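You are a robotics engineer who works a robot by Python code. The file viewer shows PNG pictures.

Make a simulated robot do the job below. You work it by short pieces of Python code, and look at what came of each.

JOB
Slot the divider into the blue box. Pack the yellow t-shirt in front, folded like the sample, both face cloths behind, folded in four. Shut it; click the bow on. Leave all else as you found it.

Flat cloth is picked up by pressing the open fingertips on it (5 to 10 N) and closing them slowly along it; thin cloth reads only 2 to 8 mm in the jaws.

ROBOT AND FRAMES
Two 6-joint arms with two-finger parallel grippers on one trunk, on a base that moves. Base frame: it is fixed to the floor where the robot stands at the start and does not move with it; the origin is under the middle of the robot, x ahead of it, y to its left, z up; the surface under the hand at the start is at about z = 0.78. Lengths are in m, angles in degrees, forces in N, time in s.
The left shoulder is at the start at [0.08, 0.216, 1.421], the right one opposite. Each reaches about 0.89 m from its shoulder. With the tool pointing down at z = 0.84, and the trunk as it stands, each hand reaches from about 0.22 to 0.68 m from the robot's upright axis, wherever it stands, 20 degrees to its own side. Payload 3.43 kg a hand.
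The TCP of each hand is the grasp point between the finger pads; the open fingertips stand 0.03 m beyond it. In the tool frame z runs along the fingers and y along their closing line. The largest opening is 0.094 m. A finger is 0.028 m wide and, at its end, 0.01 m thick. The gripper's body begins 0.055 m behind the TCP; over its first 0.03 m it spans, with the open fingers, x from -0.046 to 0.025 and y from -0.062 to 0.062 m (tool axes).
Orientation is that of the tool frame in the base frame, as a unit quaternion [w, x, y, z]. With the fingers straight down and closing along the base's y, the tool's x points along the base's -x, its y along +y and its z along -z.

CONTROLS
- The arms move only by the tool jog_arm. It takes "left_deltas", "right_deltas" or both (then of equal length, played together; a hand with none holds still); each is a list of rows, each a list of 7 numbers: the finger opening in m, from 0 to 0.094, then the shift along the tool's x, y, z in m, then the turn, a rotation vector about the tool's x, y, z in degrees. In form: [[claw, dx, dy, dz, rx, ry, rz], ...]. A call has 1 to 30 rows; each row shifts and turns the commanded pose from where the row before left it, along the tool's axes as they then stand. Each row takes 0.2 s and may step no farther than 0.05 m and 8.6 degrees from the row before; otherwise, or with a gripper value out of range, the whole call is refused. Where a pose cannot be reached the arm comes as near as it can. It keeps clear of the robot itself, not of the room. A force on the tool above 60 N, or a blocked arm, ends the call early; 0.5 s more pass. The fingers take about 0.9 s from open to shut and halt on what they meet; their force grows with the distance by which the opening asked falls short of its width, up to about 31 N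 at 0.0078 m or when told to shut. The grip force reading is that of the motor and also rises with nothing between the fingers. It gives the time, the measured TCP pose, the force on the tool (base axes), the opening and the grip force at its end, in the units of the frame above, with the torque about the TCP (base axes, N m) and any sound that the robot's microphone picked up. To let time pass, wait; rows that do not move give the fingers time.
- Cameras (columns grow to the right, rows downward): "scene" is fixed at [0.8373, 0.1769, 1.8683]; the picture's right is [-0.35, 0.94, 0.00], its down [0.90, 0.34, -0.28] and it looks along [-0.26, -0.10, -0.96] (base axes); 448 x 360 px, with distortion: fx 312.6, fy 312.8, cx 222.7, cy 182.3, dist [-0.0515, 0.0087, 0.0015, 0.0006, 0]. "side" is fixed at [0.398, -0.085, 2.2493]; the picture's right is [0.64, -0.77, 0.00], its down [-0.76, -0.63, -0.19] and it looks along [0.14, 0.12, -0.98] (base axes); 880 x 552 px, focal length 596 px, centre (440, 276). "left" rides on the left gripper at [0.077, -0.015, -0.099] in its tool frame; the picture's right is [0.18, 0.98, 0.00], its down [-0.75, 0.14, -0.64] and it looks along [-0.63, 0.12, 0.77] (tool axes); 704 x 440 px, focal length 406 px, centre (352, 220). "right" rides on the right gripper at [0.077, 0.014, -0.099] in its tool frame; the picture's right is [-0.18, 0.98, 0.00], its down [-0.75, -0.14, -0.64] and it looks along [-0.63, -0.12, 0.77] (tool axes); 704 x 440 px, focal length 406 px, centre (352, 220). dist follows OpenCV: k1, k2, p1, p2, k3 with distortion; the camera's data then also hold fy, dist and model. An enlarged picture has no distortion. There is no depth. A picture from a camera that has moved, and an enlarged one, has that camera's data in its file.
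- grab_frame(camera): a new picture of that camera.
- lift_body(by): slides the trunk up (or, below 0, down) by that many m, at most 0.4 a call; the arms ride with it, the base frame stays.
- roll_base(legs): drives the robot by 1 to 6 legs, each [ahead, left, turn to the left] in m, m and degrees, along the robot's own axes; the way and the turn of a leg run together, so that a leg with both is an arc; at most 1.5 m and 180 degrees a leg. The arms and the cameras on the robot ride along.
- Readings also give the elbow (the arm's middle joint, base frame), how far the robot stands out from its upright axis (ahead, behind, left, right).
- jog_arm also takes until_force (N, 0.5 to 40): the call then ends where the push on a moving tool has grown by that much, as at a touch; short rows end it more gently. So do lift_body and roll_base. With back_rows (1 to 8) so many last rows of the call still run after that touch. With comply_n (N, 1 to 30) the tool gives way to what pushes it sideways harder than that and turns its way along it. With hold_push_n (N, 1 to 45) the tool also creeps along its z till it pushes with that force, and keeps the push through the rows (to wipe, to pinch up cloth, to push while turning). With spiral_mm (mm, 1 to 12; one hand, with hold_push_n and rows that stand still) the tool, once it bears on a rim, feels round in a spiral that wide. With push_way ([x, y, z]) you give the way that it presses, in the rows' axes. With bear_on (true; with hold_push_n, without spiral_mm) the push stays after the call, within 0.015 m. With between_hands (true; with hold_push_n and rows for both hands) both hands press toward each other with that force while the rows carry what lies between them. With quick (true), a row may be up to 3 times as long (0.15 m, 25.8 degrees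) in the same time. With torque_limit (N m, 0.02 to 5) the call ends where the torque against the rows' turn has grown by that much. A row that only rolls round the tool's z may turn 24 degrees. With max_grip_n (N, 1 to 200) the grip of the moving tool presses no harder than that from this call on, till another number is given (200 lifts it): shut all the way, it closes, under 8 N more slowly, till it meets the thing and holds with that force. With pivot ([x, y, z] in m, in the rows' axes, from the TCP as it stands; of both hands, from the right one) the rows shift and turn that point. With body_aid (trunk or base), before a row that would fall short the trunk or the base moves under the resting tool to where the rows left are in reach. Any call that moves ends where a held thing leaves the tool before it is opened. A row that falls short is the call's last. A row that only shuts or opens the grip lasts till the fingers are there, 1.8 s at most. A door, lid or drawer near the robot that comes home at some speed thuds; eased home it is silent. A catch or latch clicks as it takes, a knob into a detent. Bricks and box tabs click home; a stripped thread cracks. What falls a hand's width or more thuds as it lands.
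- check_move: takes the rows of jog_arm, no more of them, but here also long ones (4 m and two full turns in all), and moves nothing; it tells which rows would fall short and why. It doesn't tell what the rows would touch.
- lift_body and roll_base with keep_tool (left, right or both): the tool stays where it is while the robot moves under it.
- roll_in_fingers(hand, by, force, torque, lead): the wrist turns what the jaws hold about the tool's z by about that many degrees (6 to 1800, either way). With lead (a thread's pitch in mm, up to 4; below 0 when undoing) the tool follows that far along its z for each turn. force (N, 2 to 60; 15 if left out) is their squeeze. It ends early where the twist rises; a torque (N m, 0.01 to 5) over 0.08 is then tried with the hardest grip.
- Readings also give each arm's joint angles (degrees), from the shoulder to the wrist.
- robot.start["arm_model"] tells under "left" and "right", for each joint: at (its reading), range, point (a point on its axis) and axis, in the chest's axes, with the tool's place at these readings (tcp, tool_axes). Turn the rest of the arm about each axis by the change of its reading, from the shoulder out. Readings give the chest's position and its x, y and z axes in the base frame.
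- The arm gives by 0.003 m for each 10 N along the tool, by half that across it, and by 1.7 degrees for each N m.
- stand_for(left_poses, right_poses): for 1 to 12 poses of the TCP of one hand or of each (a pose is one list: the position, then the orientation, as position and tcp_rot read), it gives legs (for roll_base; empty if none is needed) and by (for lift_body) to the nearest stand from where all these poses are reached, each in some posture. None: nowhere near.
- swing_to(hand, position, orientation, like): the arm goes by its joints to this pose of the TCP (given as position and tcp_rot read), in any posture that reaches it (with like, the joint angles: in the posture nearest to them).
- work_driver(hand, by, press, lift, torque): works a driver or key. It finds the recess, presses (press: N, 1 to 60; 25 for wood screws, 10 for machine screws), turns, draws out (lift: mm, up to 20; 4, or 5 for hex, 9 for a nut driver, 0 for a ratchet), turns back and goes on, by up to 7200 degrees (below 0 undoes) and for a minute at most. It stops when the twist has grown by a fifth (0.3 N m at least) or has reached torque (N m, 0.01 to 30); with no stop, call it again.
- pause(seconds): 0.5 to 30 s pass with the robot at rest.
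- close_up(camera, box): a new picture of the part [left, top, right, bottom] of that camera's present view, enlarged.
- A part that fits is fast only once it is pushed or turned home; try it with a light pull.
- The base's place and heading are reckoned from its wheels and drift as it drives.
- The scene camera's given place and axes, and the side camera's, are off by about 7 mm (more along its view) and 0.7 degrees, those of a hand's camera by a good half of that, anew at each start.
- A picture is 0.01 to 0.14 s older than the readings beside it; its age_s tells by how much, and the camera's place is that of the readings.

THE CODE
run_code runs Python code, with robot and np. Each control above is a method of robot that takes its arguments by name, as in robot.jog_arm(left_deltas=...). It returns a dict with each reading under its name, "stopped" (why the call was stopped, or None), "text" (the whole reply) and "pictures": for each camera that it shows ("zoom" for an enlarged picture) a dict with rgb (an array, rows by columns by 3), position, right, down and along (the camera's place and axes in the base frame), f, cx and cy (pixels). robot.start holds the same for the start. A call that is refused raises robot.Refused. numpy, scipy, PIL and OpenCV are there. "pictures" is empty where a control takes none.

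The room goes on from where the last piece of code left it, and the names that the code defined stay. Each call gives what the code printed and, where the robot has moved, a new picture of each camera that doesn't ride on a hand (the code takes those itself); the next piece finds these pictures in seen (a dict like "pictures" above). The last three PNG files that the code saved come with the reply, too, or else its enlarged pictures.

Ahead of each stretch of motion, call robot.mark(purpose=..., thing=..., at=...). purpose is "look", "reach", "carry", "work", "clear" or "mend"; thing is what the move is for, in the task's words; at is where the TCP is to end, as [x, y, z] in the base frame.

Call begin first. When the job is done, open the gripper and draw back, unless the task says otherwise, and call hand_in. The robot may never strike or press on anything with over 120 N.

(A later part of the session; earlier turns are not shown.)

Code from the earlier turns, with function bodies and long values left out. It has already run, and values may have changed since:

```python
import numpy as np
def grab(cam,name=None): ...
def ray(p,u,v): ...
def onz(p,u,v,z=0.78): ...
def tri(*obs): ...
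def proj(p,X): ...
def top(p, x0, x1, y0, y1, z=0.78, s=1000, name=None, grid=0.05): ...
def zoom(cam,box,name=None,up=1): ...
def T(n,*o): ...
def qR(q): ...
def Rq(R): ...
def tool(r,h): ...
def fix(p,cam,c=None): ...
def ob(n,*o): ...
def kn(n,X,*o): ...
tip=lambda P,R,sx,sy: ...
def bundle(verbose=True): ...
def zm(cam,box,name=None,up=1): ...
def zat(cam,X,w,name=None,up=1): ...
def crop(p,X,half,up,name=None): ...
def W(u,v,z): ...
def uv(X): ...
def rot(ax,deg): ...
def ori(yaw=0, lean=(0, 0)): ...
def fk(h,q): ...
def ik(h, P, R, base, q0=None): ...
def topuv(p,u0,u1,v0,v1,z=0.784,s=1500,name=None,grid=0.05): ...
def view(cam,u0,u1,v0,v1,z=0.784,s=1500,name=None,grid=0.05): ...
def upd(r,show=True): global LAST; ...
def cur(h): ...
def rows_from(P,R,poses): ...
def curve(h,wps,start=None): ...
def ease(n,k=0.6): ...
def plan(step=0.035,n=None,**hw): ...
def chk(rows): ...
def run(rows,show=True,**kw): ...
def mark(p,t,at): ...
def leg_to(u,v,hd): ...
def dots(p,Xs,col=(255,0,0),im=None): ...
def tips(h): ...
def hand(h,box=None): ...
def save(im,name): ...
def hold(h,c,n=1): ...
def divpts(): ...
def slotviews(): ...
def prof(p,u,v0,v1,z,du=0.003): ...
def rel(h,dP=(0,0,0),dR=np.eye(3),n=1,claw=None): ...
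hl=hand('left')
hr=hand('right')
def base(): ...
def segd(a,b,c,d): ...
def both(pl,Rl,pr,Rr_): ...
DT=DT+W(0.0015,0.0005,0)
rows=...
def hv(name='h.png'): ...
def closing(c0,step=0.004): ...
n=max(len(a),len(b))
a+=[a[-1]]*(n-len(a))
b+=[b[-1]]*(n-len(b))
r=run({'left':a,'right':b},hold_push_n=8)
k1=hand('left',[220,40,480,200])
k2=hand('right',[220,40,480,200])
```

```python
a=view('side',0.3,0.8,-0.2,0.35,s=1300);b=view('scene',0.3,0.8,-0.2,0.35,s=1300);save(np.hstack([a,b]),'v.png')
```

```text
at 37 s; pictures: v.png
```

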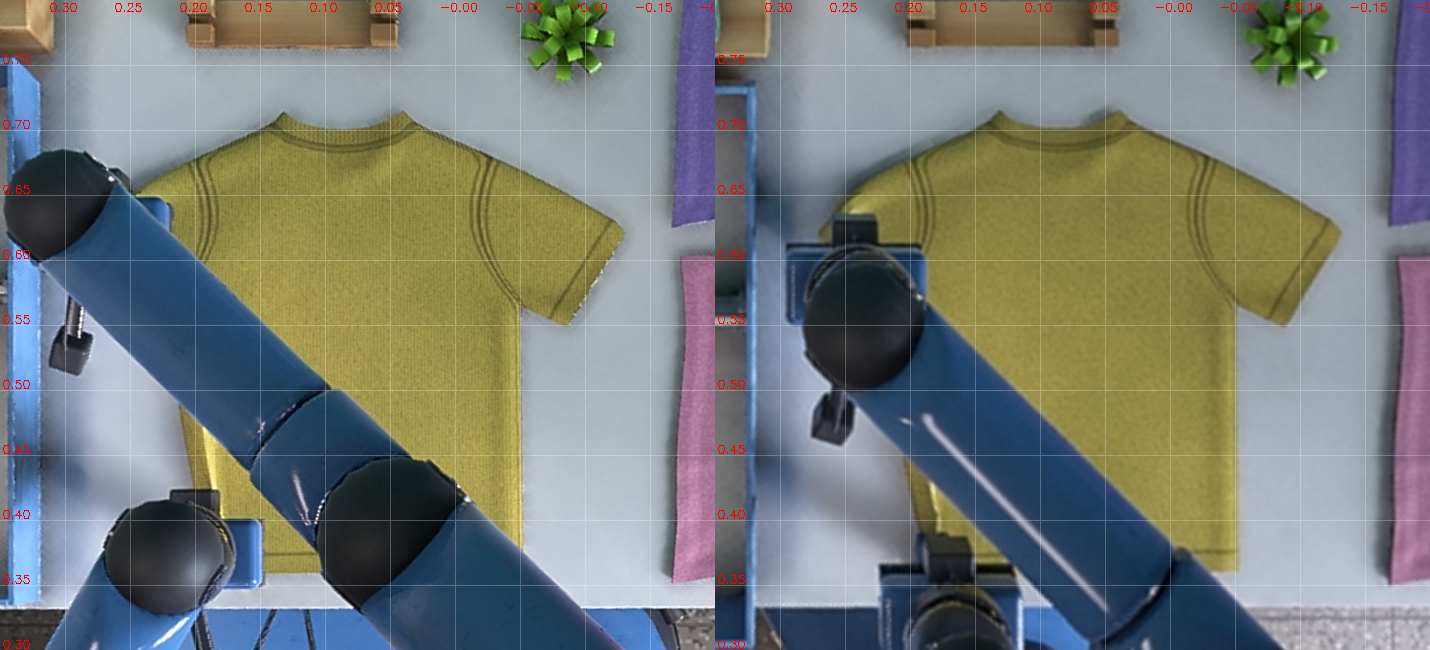

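```python
def tp(u,v,h,R,c=None): return (W(u,v,0.78+h)-0.03*R[:,2],R,c)   # fingertip at height h over the table
Lw=[tp(0.377,0.180,0.016,ori(0,(0,2))),tp(0.377,0.166,0.028,ori(0,(0,8))),tp(0.377,0.148,0.027,ori(0,(0,15))),tp(0.377,0.136,0.014,ori(0,(0,20)))]
Rw=[tp(0.603,0.232,0.042,ori(0,(0,2))),tp(0.603,0.175,0.078,ori(0,(0,10))),tp(0.603,0.112,0.062,ori(0,(0,20))),tp(0.603,0.076,0.016,ori(0,(0,25)))]
rows=plan(left=Lw,right=Rw,n=15);chk(rows)
mark('work','yellow t-shirt',Rw[-1][0])
run(rows)
def vv(u0=0.3,u1=0.8,v0=-0.2,v1=0.35,s=1300,z=0.784):
    save(np.hstack([view('side',u0,u1,v0,v1,z=z,s=s),view('scene',u0,u1,v0,v1,z=z,s=s)]),'v.png')
hv();vv()
```

```text
every row is in reach
t 40.6 stopped None chest [0.1445, 0.0445, 1.3713]
  left [0.3776 0.1263 0.8197] F [2.8, 1.1, 3.3] T [-0.21, 0.41, 0.15] gap 0.004 g 30.9 q [-54.1, -12.6, 0.0, 109.8, -12.4, -113.3, 50.7]
  right [0.6022 0.062  0.8183] F [-0.1, 0.3, 0.1] T [0.18, 0.21, 0.0] gap 0.004 g 8.9 q [-18.2, 8.1, 0.0, 86.1, 23.8, -86.5, 18.4]
at 41 s; pictures: scene, side, h.png, v.png
```

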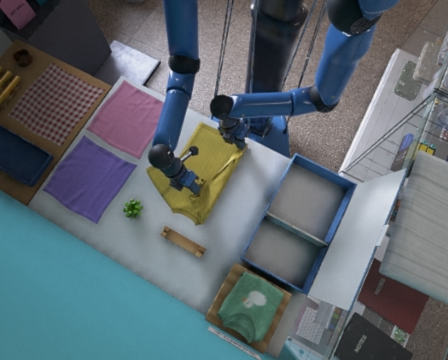

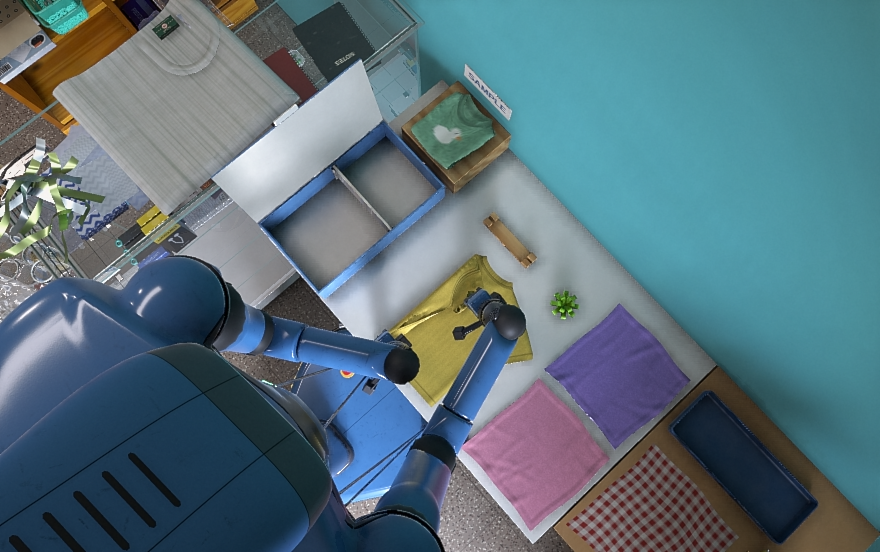

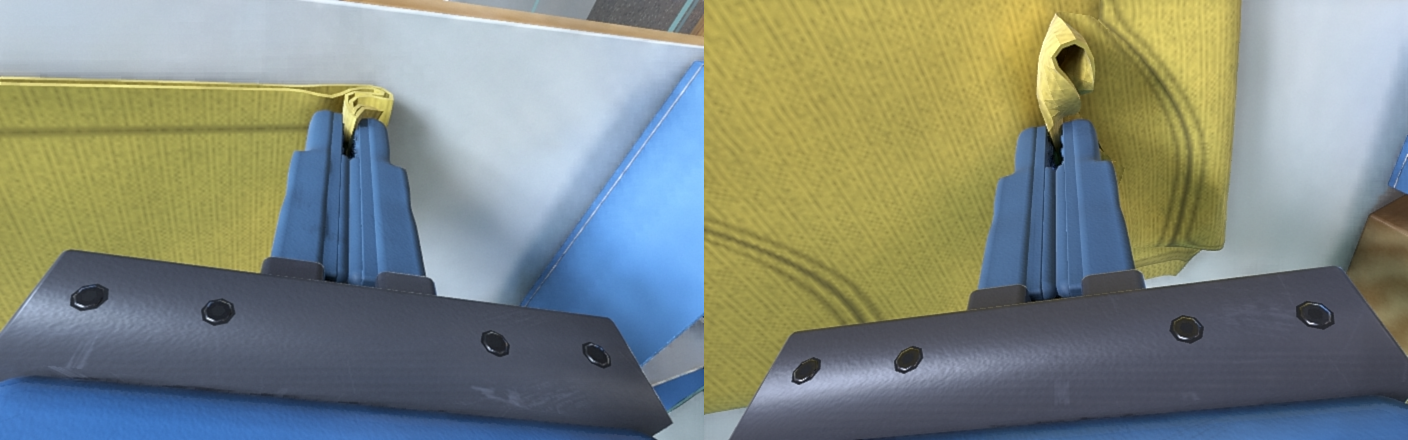

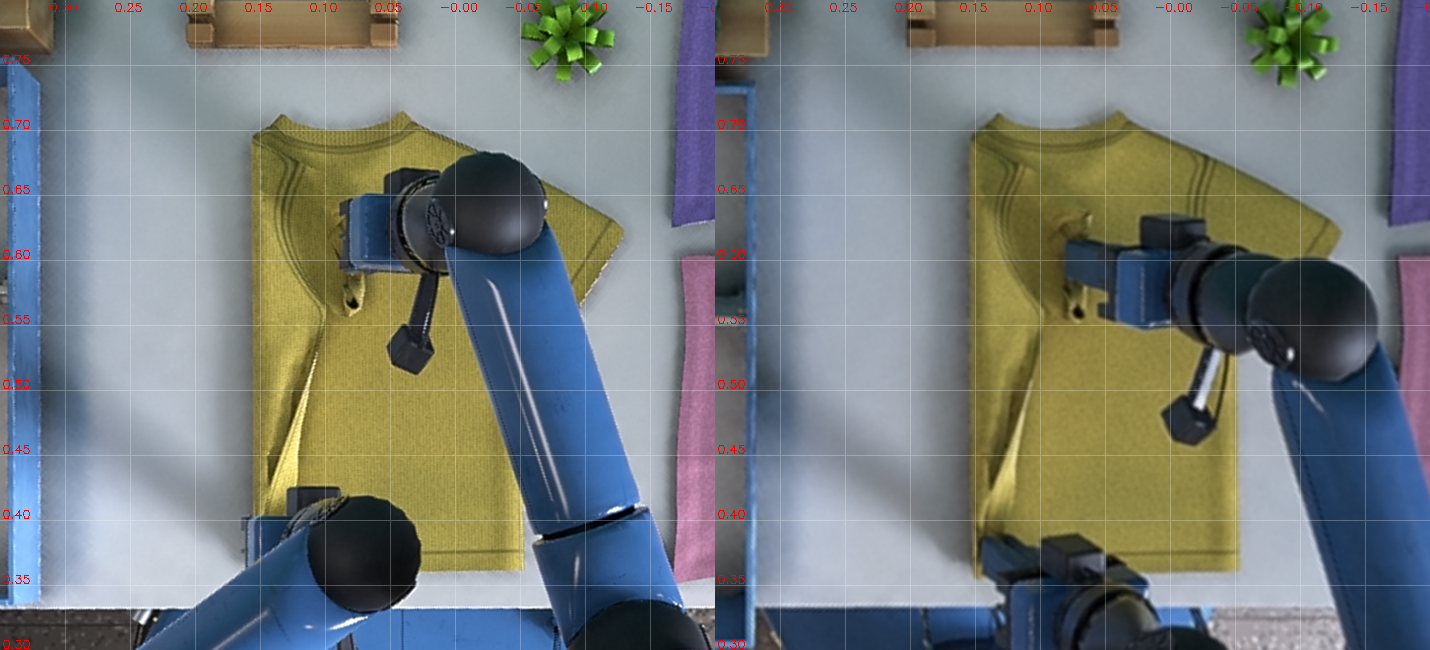

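```python
mark('clear','yellow t-shirt',W(0.39,0.11,0.88))
run({'left':hold('left',0.026,1),'right':hold('right',0.03,1)},show=False)
hv('h0.png')
Lw=[tp(0.377,0.122,0.022,ori(0,(0,20)),0.026),tp(0.38,0.108,0.04,ori(0,(0,15)),0.03),tp(0.40,0.11,0.08,ori(0,(0,5)),0.034)]
Rw=[tp(0.603,0.058,0.024,ori(0,(0,25)),0.03),tp(0.60,0.03,0.045,ori(0,(0,20)),0.03),tp(0.56,-0.06,0.09,ori(0,(0,8)),0.031)]
rows=plan(left=Lw,right=Rw,n=7);run(rows)
hv();vv()
```

```text
t 44.4 stopped None chest [0.1447, 0.0445, 1.3713]
  left [0.3997 0.1076 0.8897] F [1.9, -0.6, -1.5] T [0.03, 0.1, -0.1] gap 0.0338 g 0.0 q [-46.1, -13.0, 0.0, 124.9, -3.9, -115.2, 44.5]
  right [ 0.5594 -0.0635  0.8986] F [2.1, 0.6, -1.7] T [-0.11, 0.27, -0.02] gap 0.0302 g 0.1 q [-9.9, 0.8, 0.0, 112.6, 8.4, -111.8, 12.9]
at 44 s; pictures: scene, side, h0.png, h.png, v.png
```

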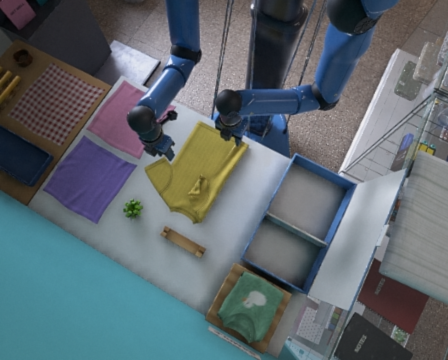

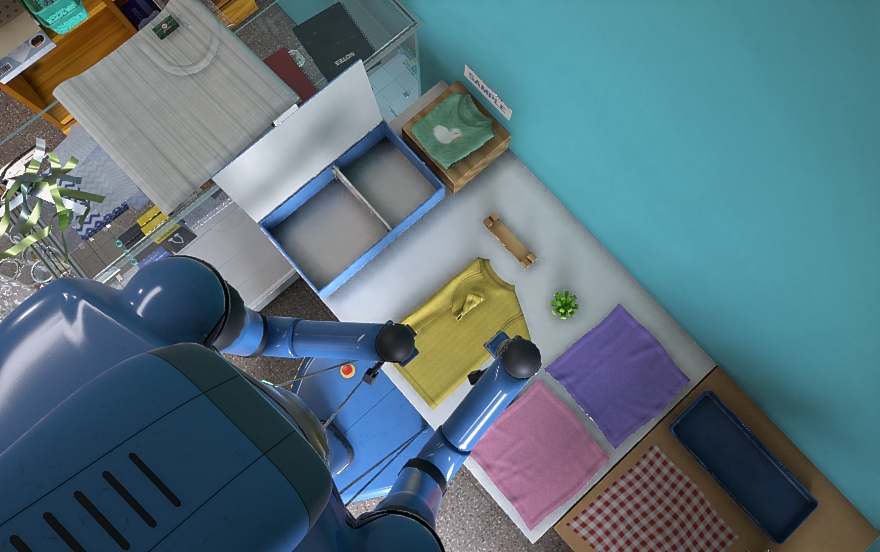

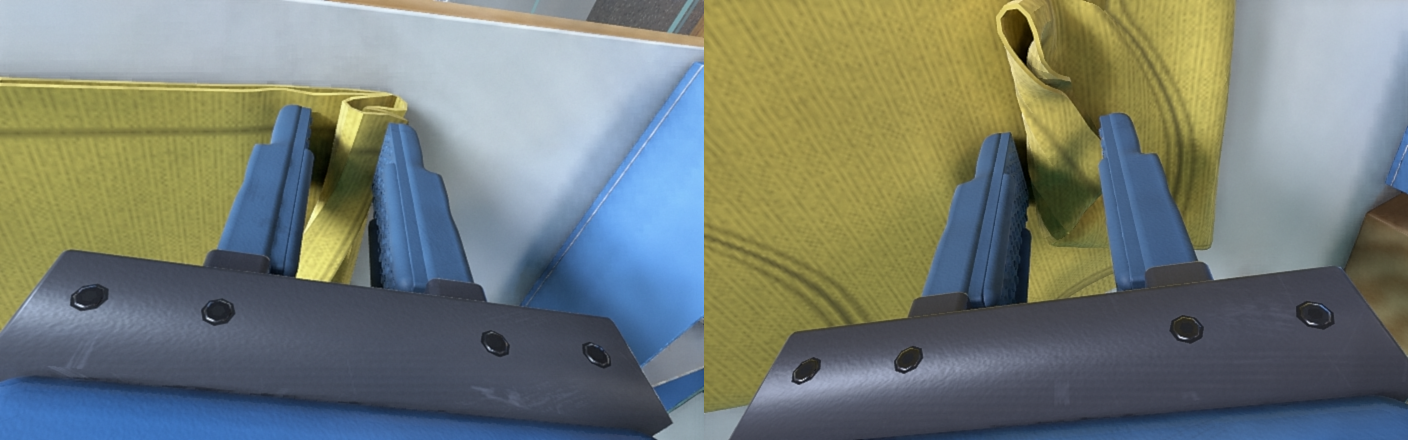

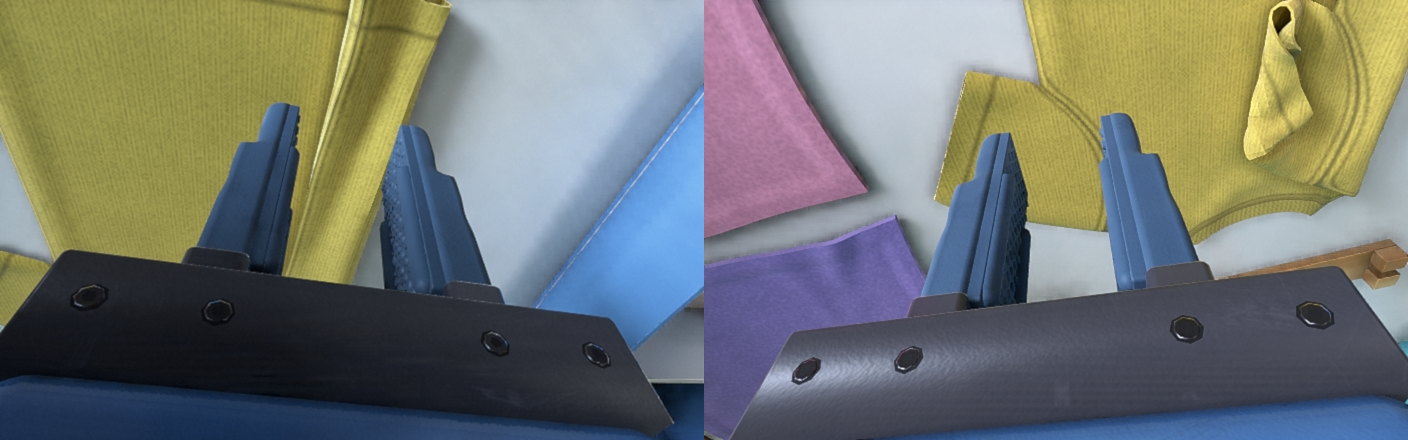

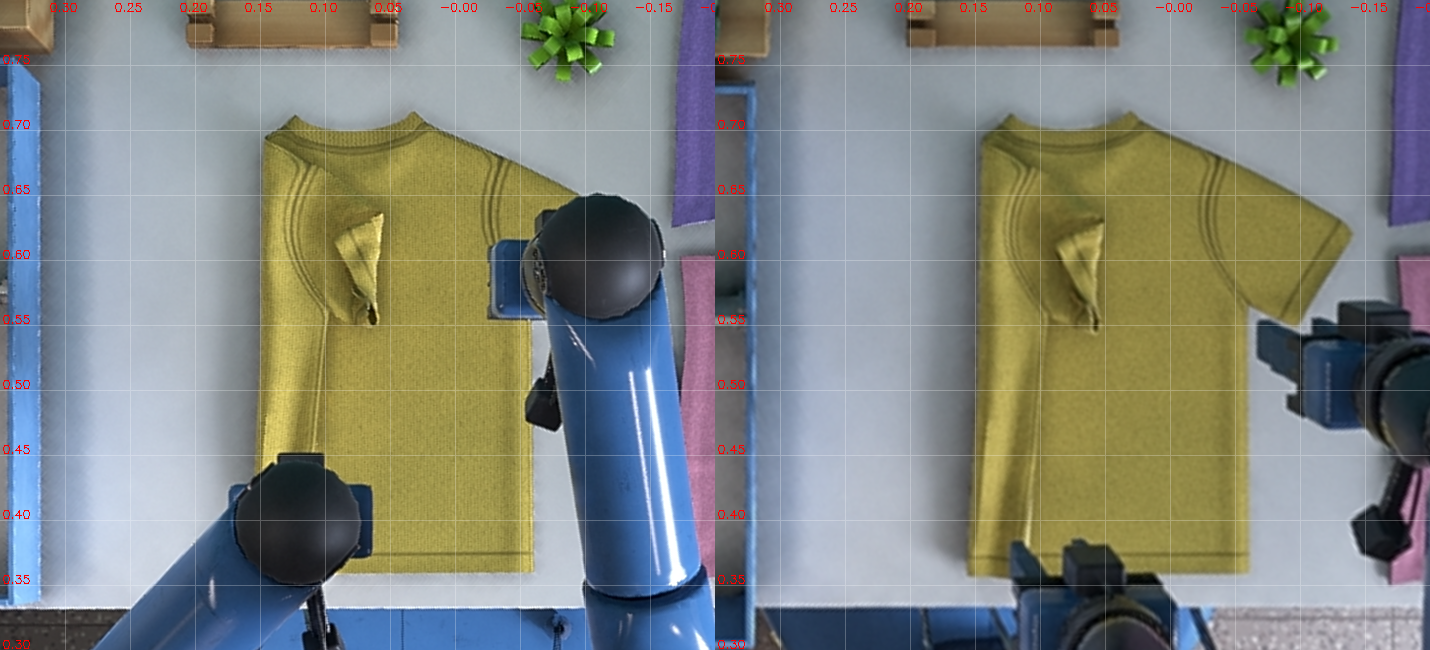

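```python
X=W(0.59,0.07,0.79)
k1=hand('right',[500,0,704,170]);k2=crop(zat('side',X,147),X,110,3);k3=crop(zat('scene',X,75),X,82,4)
save(k1['rgb'],'k1.png');save(np.hstack([k2['rgb'][:650],k3['rgb'][:650]]),'k2.png')
```

```text
at 44 s; pictures: k1.png, k2.png
```

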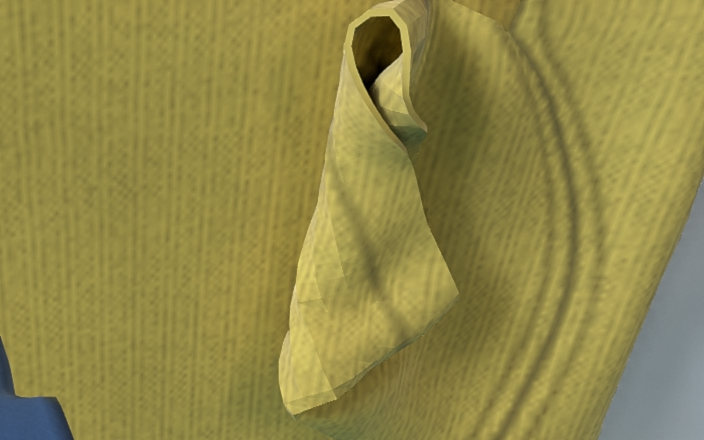

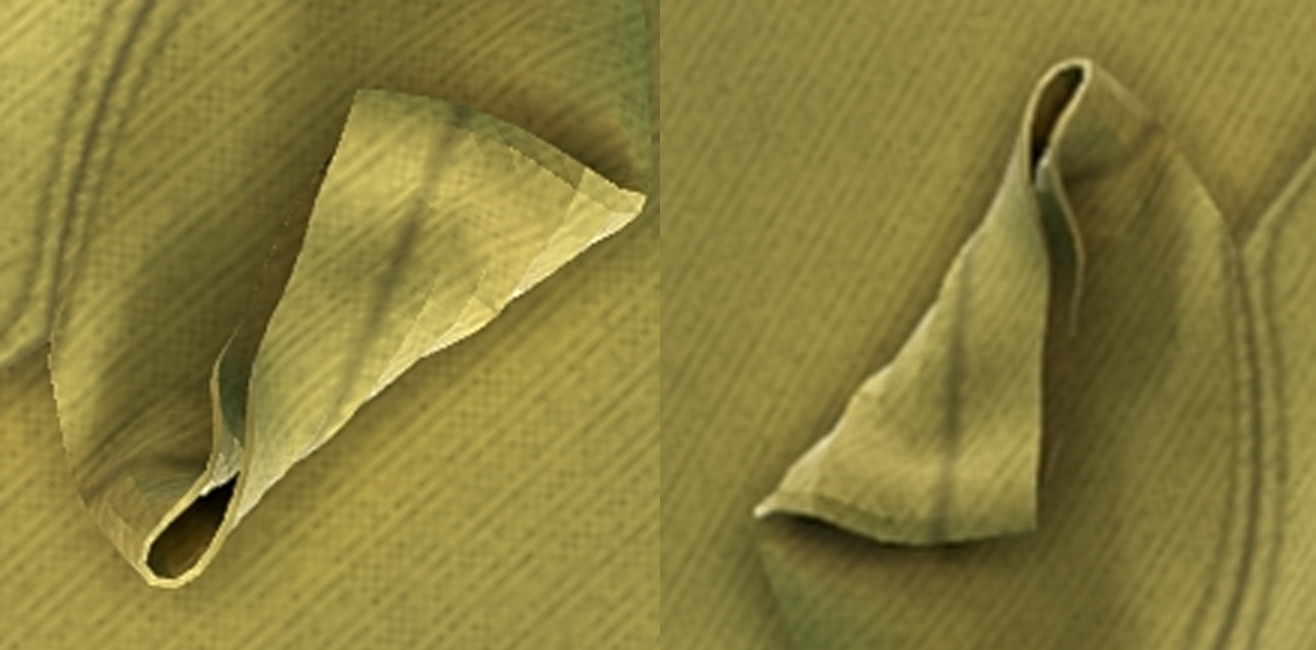

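```python
for n,o in dict(tip=((k1,458,293),(k2,358,90),(k3,1036-660,527)),far=((k1,295,415),(k2,645,198),(k3,756-660,513)),near=((k1,383,15),(k2,158,585),(k3,1082-660,60))).items():
    X,e=tri(*o);print(n,uv(X),np.round(e,4))
```

```text
tip [0.6139 0.0924 0.794 ] [0.0009 0.0007 0.0006]
far [0.6331 0.055  0.7985] [0.0003 0.0002 0.0002]
near [0.5479 0.0611 0.798 ] [0.0006 0.0014 0.0009]
at 44 s; pictures: none, as the robot has not moved
```

```python
O=ori(0)
Lw=[tp(0.50,0.135,0.06,O),tp(0.595,0.135,0.018,O)]
Rw=[tp(0.48,-0.085,0.075,O),tp(0.38,-0.06,0.05,O)]
rows=plan(left=Lw,right=Rw,step=0.03);chk(rows)
mark('mend','yellow t-shirt',tp(0.598,0.0,0.009,O)[0])
run(rows,show=False)
rows=plan(left=[tp(0.598,0.11,0.0095,O),tp(0.598,0.06,0.009,O),tp(0.598,0.0,0.009,O),tp(0.602,-0.05,0.035,O)],step=0.015);chk(rows)
run(rows)
hv();vv()
```

```text
every row is in reach
every row is in reach
t 49.8 stopped None chest [0.1446, 0.0443, 1.3713]
  left [ 0.6017 -0.0504  0.8439] F [2.9, -1.3, 0.8] T [0.21, 0.46, 0.04] gap 0.0338 g 0.2 q [-40.7, 25.0, 0.0, 70.0, -0.3, -94.7, 40.7]
  right [ 0.3805 -0.0605  0.8603] F [0.7, -1.3, -0.9] T [0.11, 0.17, -0.01] gap 0.0302 g 0.1 q [-28.9, -26.5, 0.0, 129.4, 0.1, -103.2, 28.9]
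at 50 s; pictures: scene, side, h.png, v.png
```

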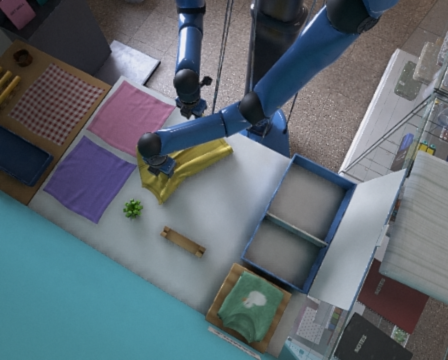

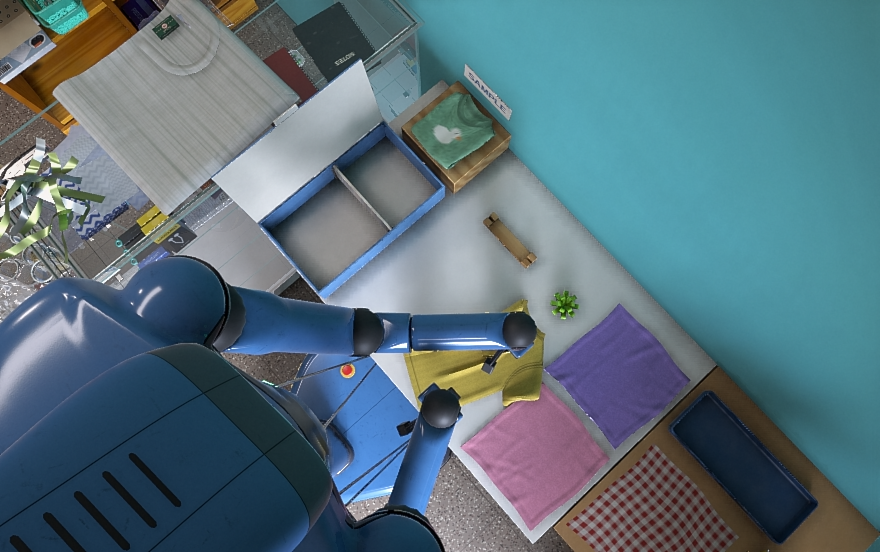

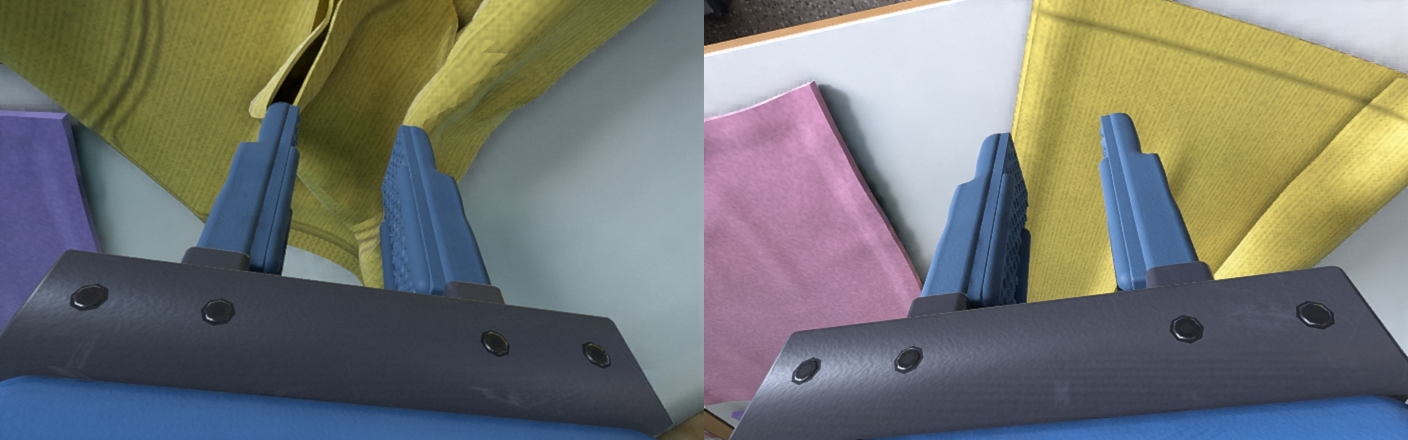

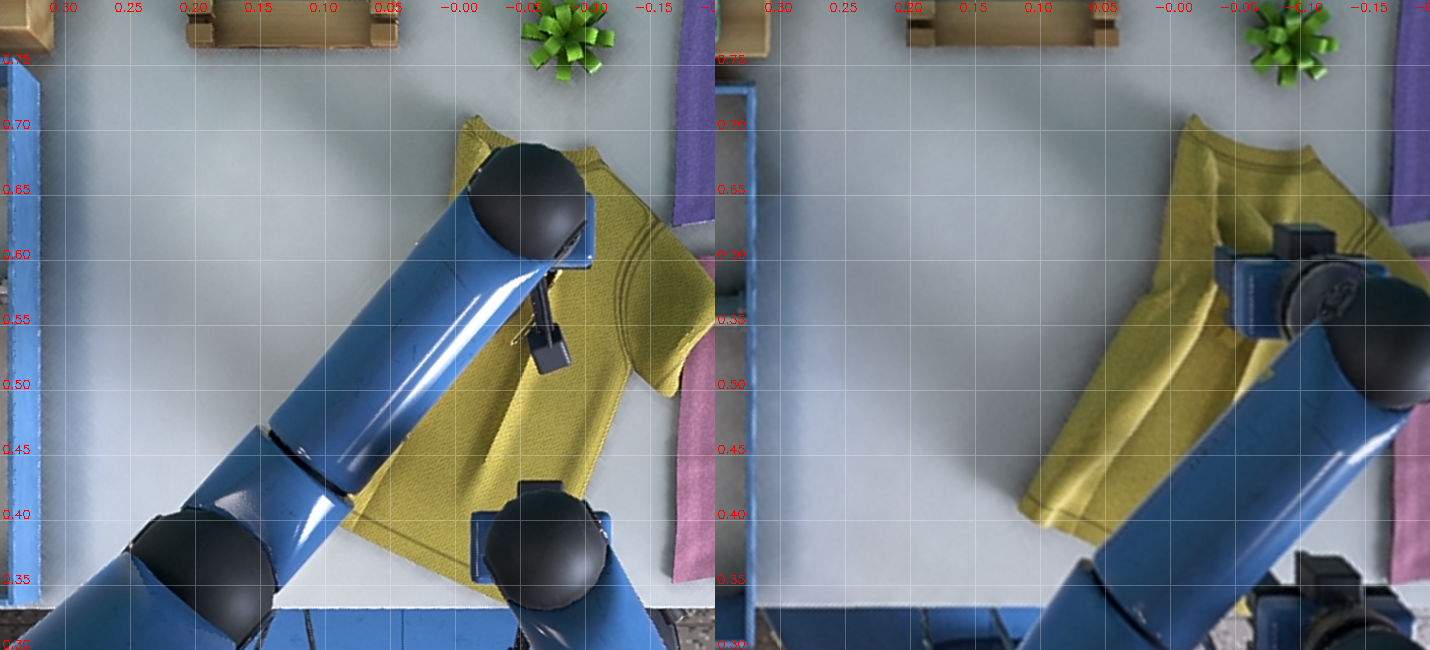

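```python
view('scene',0.3,0.76,-0.26,0.16,s=2200,name='v1.png');view('side',0.3,0.76,-0.26,0.16,s=2200,name='v2.png')
hl=hand('left');hr=hand('right')
save(np.hstack([topuv(hl,0.3,0.76,-0.26,0.16,z=0.788,s=1600),topuv(hr,0.3,0.76,-0.26,0.16,z=0.786,s=1600)]),'v3.png')
```

```text
at 50 s; pictures: v1.png, v2.png, v3.png
```

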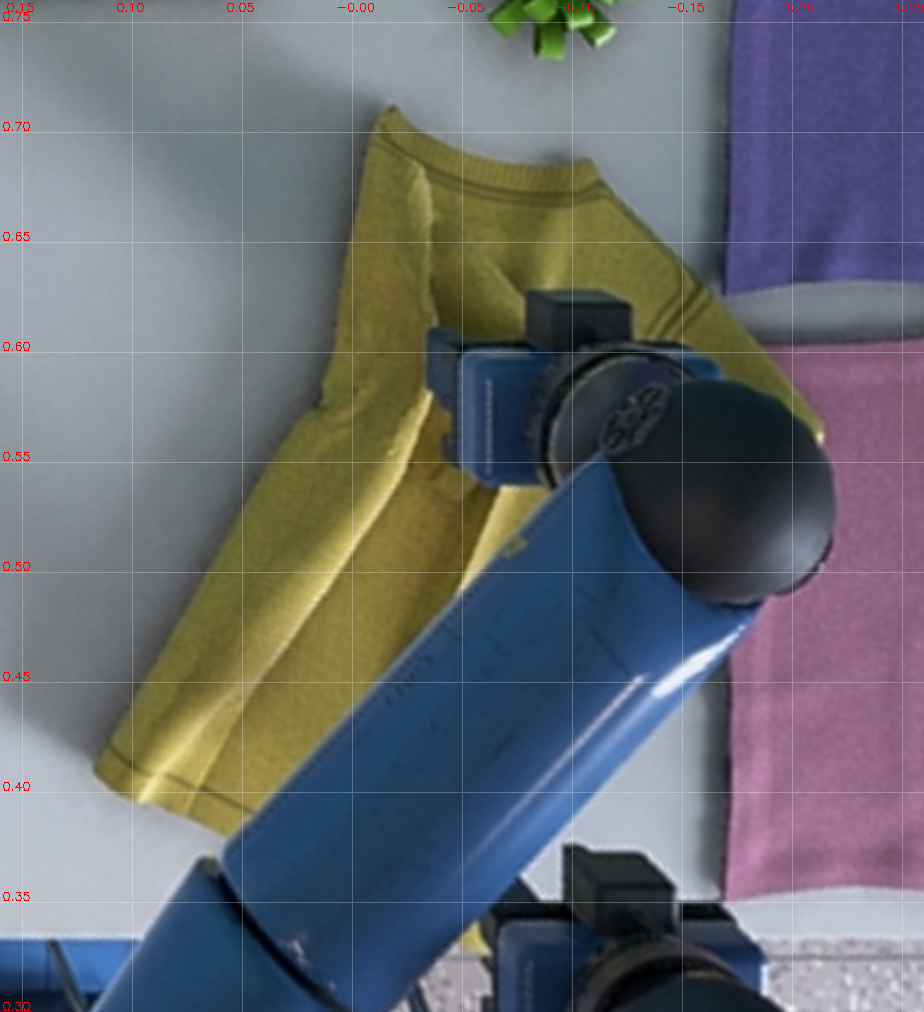

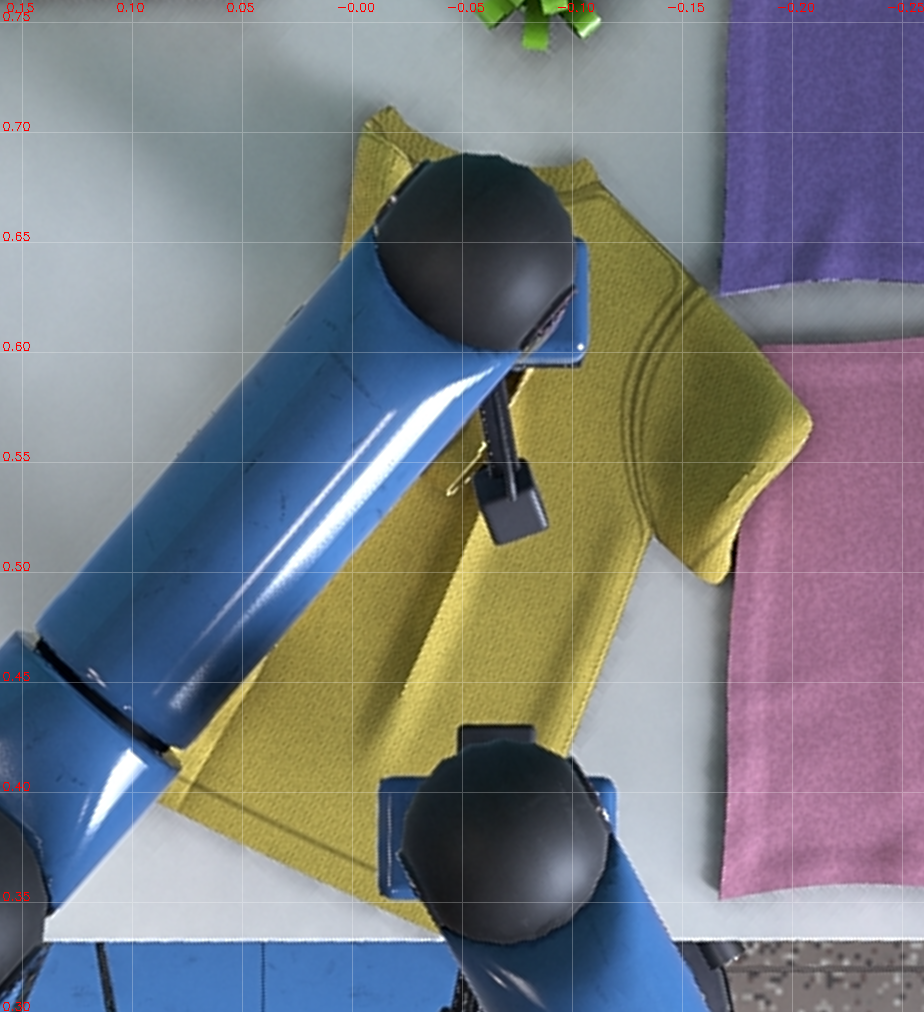

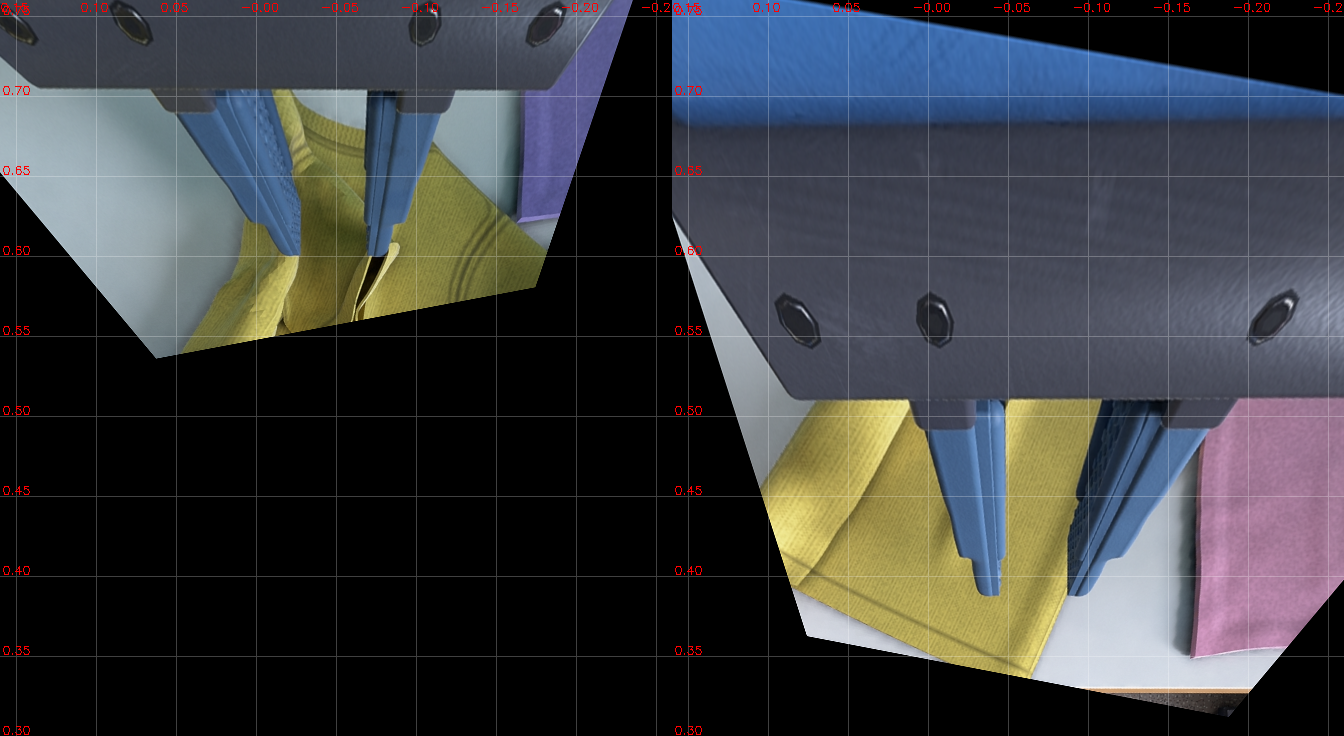

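```python
X=W(0.57,-0.06,0.80)
k1=hand('left',[200,0,480,175]);k2=crop(zat('side',X,147),X,110,3);k3=crop(zat('scene',X,75),X,82,4)
save(k1['rgb'],'k1.png');save(np.hstack([k2['rgb'][:650],k3['rgb'][:650]]),'k2.png')
```

```text
at 50 s; pictures: k1.png, k2.png
```

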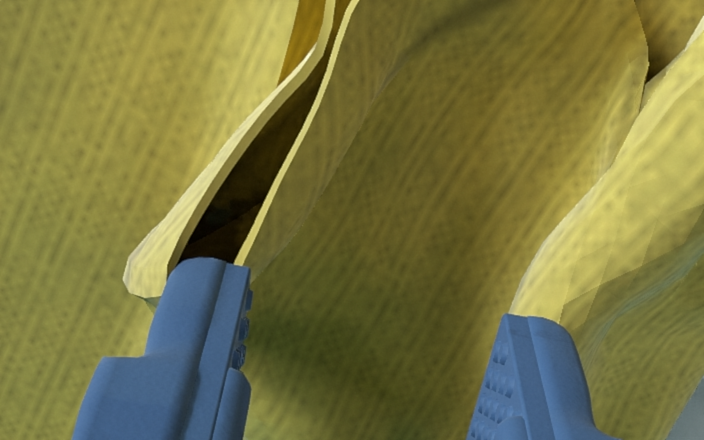

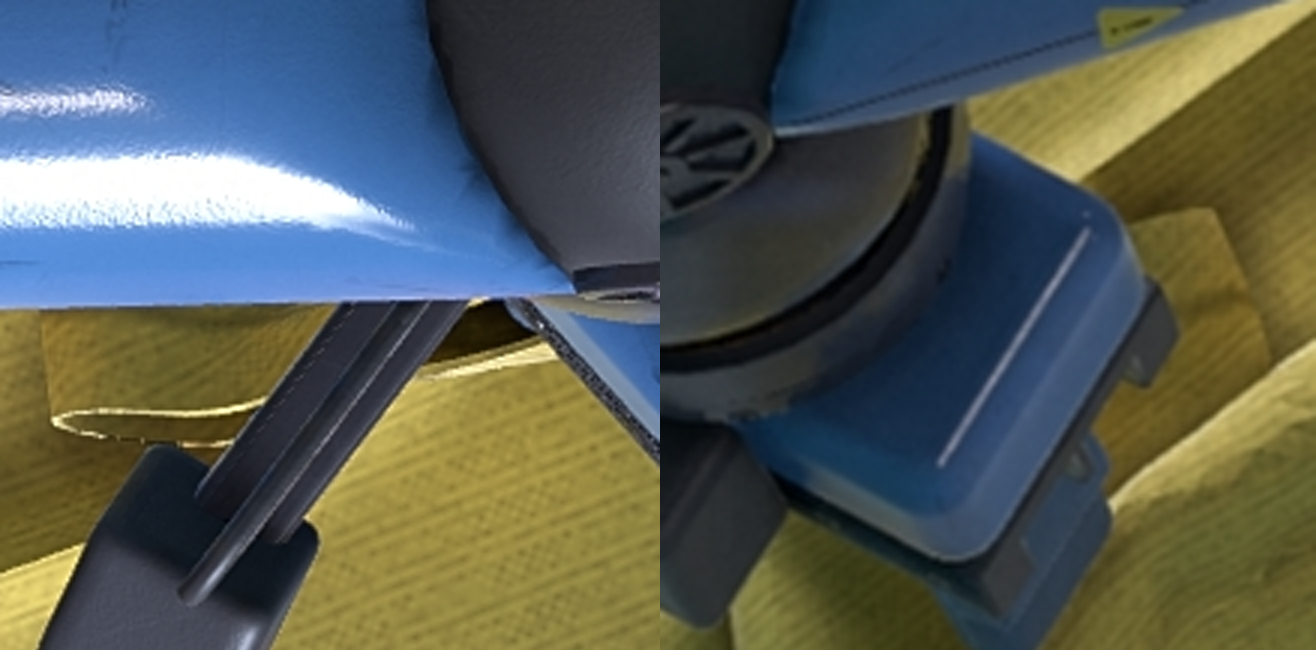

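```python
for z in (0.79,0.80,0.81):
    print(z,'hand -v edge',[np.round(uv(onz(k1,*q,z))[:2],4) for q in ((328,10),(310,62),(245,135),(175,260))],'\n     side',[np.round(uv(onz(k2,*q,z))[:2],4) for q in ((55,420),(220,443),(430,376),(540,343))])
    print('     hand +v edge',[np.round(uv(onz(k1,*q,z))[:2],4) for q in ((352,5),(305,130),(243,262))],'side',[np.round(uv(onz(k2,*q,z))[:2],4) for q in ((130,411),(268,400))])
print('hem corner R',uv(onz(hr,1031-704,0,0.784)),uv(onz(hr,1012-704,135,0.784)))
```

```text
0.79 hand -v edge [array([ 0.5607, -0.0626]), array([ 0.5676, -0.0641]), array([ 0.5792, -0.072 ]), array([ 0.6005, -0.081 ])] 
     side [array([ 0.5351, -0.0437]), array([ 0.5497, -0.0608]), array([ 0.577, -0.073]), array([ 0.5912, -0.0797])]
     hand +v edge [array([ 0.5595, -0.0595]), array([ 0.5769, -0.0635]), array([ 0.5989, -0.0704])] side [array([ 0.5435, -0.0495]), array([ 0.5584, -0.0609])]
0.8 hand -v edge [array([ 0.5584, -0.0625]), array([ 0.5649, -0.0639]), array([ 0.5758, -0.0713]), array([ 0.5957, -0.0797])] 
     side [array([ 0.5342, -0.0436]), array([ 0.5487, -0.0606]), array([ 0.5758, -0.0727]), array([ 0.5899, -0.0793])]
     hand +v edge [array([ 0.5573, -0.0596]), array([ 0.5736, -0.0634]), array([ 0.5941, -0.0698])] side [array([ 0.5426, -0.0494]), array([ 0.5574, -0.0606])]
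0.81 hand -v edge [array([ 0.5562, -0.0624]), array([ 0.5622, -0.0637]), array([ 0.5723, -0.0706]), array([ 0.5908, -0.0784])] 
     side [array([ 0.5333, -0.0435]), array([ 0.5477, -0.0603]), array([ 0.5747, -0.0724]), array([ 0.5886, -0.079 ])]
     hand +v edge [array([ 0.5551, -0.0597]), array([ 0.5703, -0.0632]), array([ 0.5893, -0.0692])] side [array([ 0.5416, -0.0492]), array([ 0.5563, -0.0604])]
hem corner R [ 0.3364 -0.0645  0.784 ] [ 0.3908 -0.0866  0.784 ]
at 50 s; pictures: none, as the robot has not moved
```

```python
X,e=tri((k2,50,418),(k3,1213-660,208));print('cuff low corner',uv(X),e)
for z in (0.785,0.79,0.795,0.80):
    print(z,'ridge crest scene',[np.round(uv(onz(k3,*q,z))[:2],4) for q in ((1085-660,175),(1300-660,12))],'side',[np.round(uv(onz(k2,*q,z))[:2],4) for q in ((0,572),(85,548))])
    print('   flap ridge scene',[np.round(uv(onz(k3,*q,z))[:2],4) for q in ((1115-660,505),(1315-660,345))],'hand',[np.round(uv(onz(k1,*q,z))[:2],4) for q in ((515,300),(545,238),(640,115),(700,20))])
    print('   cuff tip hand',uv(onz(k1,128,285,z)))
```

```text
cuff low corner [ 0.5347 -0.0432  0.7925] [np.float64(0.00019139148694223522), np.float64(0.00019139148694226706)]
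0.785 ridge crest scene [array([ 0.5379, -0.066 ]), array([ 0.4985, -0.0506])] side [array([ 0.5162, -0.0539]), array([ 0.527 , -0.0591])]
   flap ridge scene [array([ 0.5817, -0.0338]), array([ 0.5446, -0.0202])] hand [array([ 0.5995, -0.0252]), array([ 0.5882, -0.0233]), array([ 0.5672, -0.0149]), array([ 0.5534, -0.011 ])]
   cuff tip hand [ 0.6088 -0.089   0.785 ]
0.79 ridge crest scene [array([ 0.5391, -0.0643]), array([ 0.4999, -0.049 ])] side [array([ 0.5159, -0.0538]), array([ 0.5266, -0.059 ])]
   flap ridge scene [array([ 0.5827, -0.0323]), array([ 0.5458, -0.0188])] hand [array([ 0.5972, -0.0263]), array([ 0.5862, -0.0245]), array([ 0.5659, -0.0164]), array([ 0.5525, -0.0126])]
   cuff tip hand [ 0.6062 -0.0882  0.79  ]
0.795 ridge crest scene [array([ 0.5403, -0.0626]), array([ 0.5013, -0.0474])] side [array([ 0.5155, -0.0537]), array([ 0.5262, -0.0589])]
   flap ridge scene [array([ 0.5837, -0.0308]), array([ 0.547 , -0.0173])] hand [array([ 0.5949, -0.0275]), array([ 0.5842, -0.0257]), array([ 0.5646, -0.0178]), array([ 0.5517, -0.0142])]
   cuff tip hand [ 0.6036 -0.0873  0.795 ]
0.8 ridge crest scene [array([ 0.5415, -0.0609]), array([ 0.5027, -0.0458])] side [array([ 0.5151, -0.0536]), array([ 0.5257, -0.0588])]
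   flap ridge scene [array([ 0.5847, -0.0292]), array([ 0.5482, -0.0158])] hand [array([ 0.5926, -0.0286]), array([ 0.5823, -0.0269]), array([ 0.5633, -0.0193]), array([ 0.5508, -0.0158])]
   cuff tip hand [ 0.601  -0.0864  0.8   ]
at 50 s; pictures: none, as the robot has not moved
```

```python
Ol=ori(-25);Or=ori(-23)
Lw=[tp(0.590,-0.0735,0.033,Ol,0.031),tp(0.589,-0.0735,0.008,Ol,0.031)]
Rw=[tp(0.360,-0.054,0.03,Or,0.031),tp(0.358,-0.0535,0.008,Or,0.031)]
rows=plan(left=Lw,right=Rw,step=0.02);chk(rows)
mark('mend','yellow t-shirt',Lw[-1][0])
run(rows)
hv();
```

```text
every row is in reach
t 51.9 stopped None chest [0.1447, 0.0444, 1.3713]
  left [ 0.589  -0.0734  0.8183] F [3.3, -0.9, 0.7] T [0.32, 0.36, 0.07] gap 0.031 g 0.1 q [-43.4, 26.9, 0.0, 62.4, 0.0, -89.4, 18.6]
  right [ 0.3582 -0.0536  0.8178] F [0.5, -1.0, 0.5] T [0.14, -0.07, 0.12] gap 0.0302 g 0.0 q [-34.7, -29.6, 0.0, 123.6, -0.1, -94.0, 57.5]
at 52 s; pictures: scene, side, h.png
```

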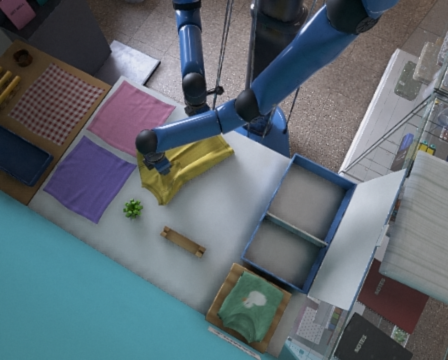

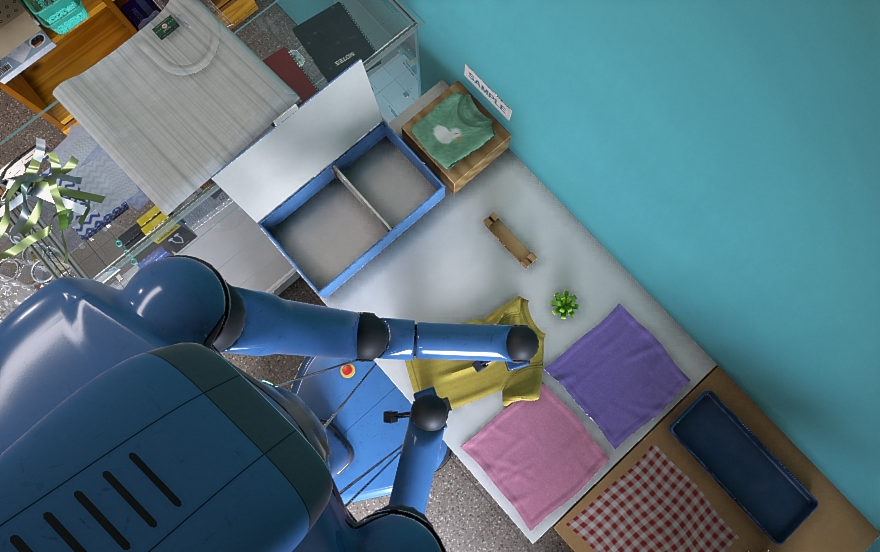

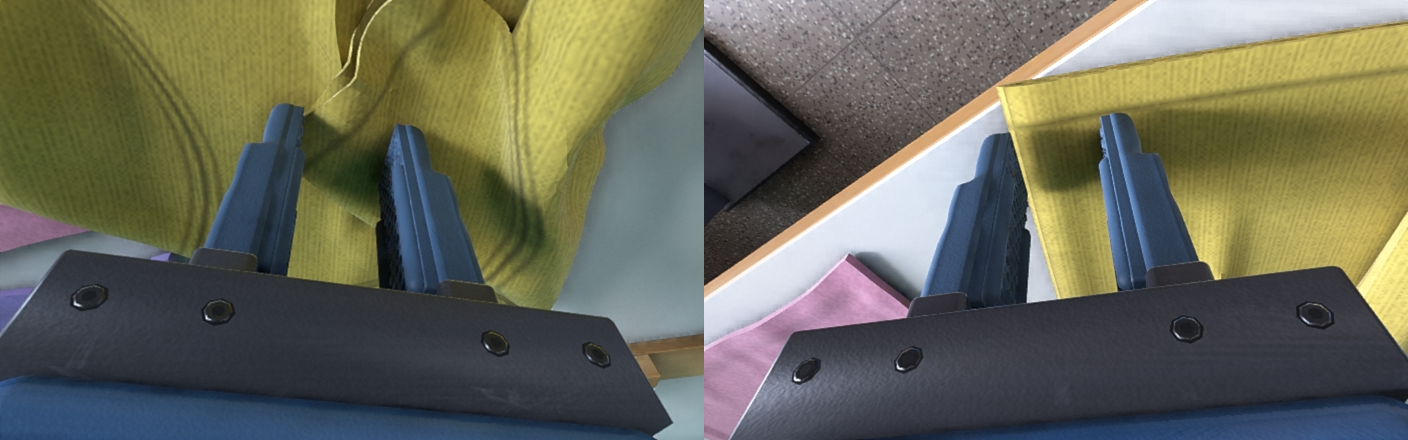

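```python
def pinch_rows(c0,side,step=0.004,end=0.004,tail=2):
    # close slowly; side=+1/-1: the finger on the tool's +y/-y side stays where it is, 0: both move
    n=int(np.ceil((c0-0.010)/step));cs=list(np.linspace(c0,0.010,n+1)[1:])+[0.0];prev=c0;out=[]
    for c in cs:
        d=(prev-max(c,end))/2;prev=max(c,end)
        out.append([float(c),0,side*d if side else 0.0,0 if side else 0.00005,0,0,0])
    return out+[[0,0,0,0,0,0,0]]*tail
rows=[[0.031,0,0.004,0.001,0,0,0]]+hold('right',0.031,3)+pinch_rows(0.031,+1,tail=1)
run({'right':rows},hold_push_n=8)
rows=[[0.031,0,0,0.002,0,0,0]]+pinch_rows(0.031,0,tail=1)
run({'left':rows})
hv();
k1=hand('left',[220,20,480,200]);k2=hand('right',[220,20,480,200]);save(np.hstack([k1['rgb'],k2['rgb']]),'k.png')
```

```text
t 54.7 stopped None chest [0.1439, 0.0446, 1.3713]
  left [ 0.588  -0.0733  0.8186] F [3.4, -1.0, 0.8] T [0.3, 0.32, 0.06] gap 0.031 g 0.1 q [-43.5, 26.8, 0.0, 62.5, 0.0, -89.4, 18.6]
  right [ 0.3646 -0.0371  0.8121] F [-1.2, -4.0, 9.0] T [0.35, 0.05, 0.02] gap 0.0036 g 31.1 q [-37.6, -27.2, 0.0, 121.1, -0.1, -93.7, 60.7]
t 57.8 stopped None chest [0.1439, 0.0445, 1.3713]
  left [ 0.5876 -0.0732  0.8167] F [3.0, -1.6, 3.7] T [0.22, 0.28, -0.07] gap 0.0047 g 31.1 q [-43.4, 26.7, 0.0, 62.3, 0.1, -89.1, 18.6]
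  right [ 0.3647 -0.0371  0.8121] F [-1.2, -3.7, 8.4] T [0.36, 0.06, 0.01] gap 0.0036 g 30.7 q [-37.7, -27.2, 0.0, 121.1, -0.1, -93.7, 60.7]
at 58 s; pictures: scene, side, h.png, k.png
```

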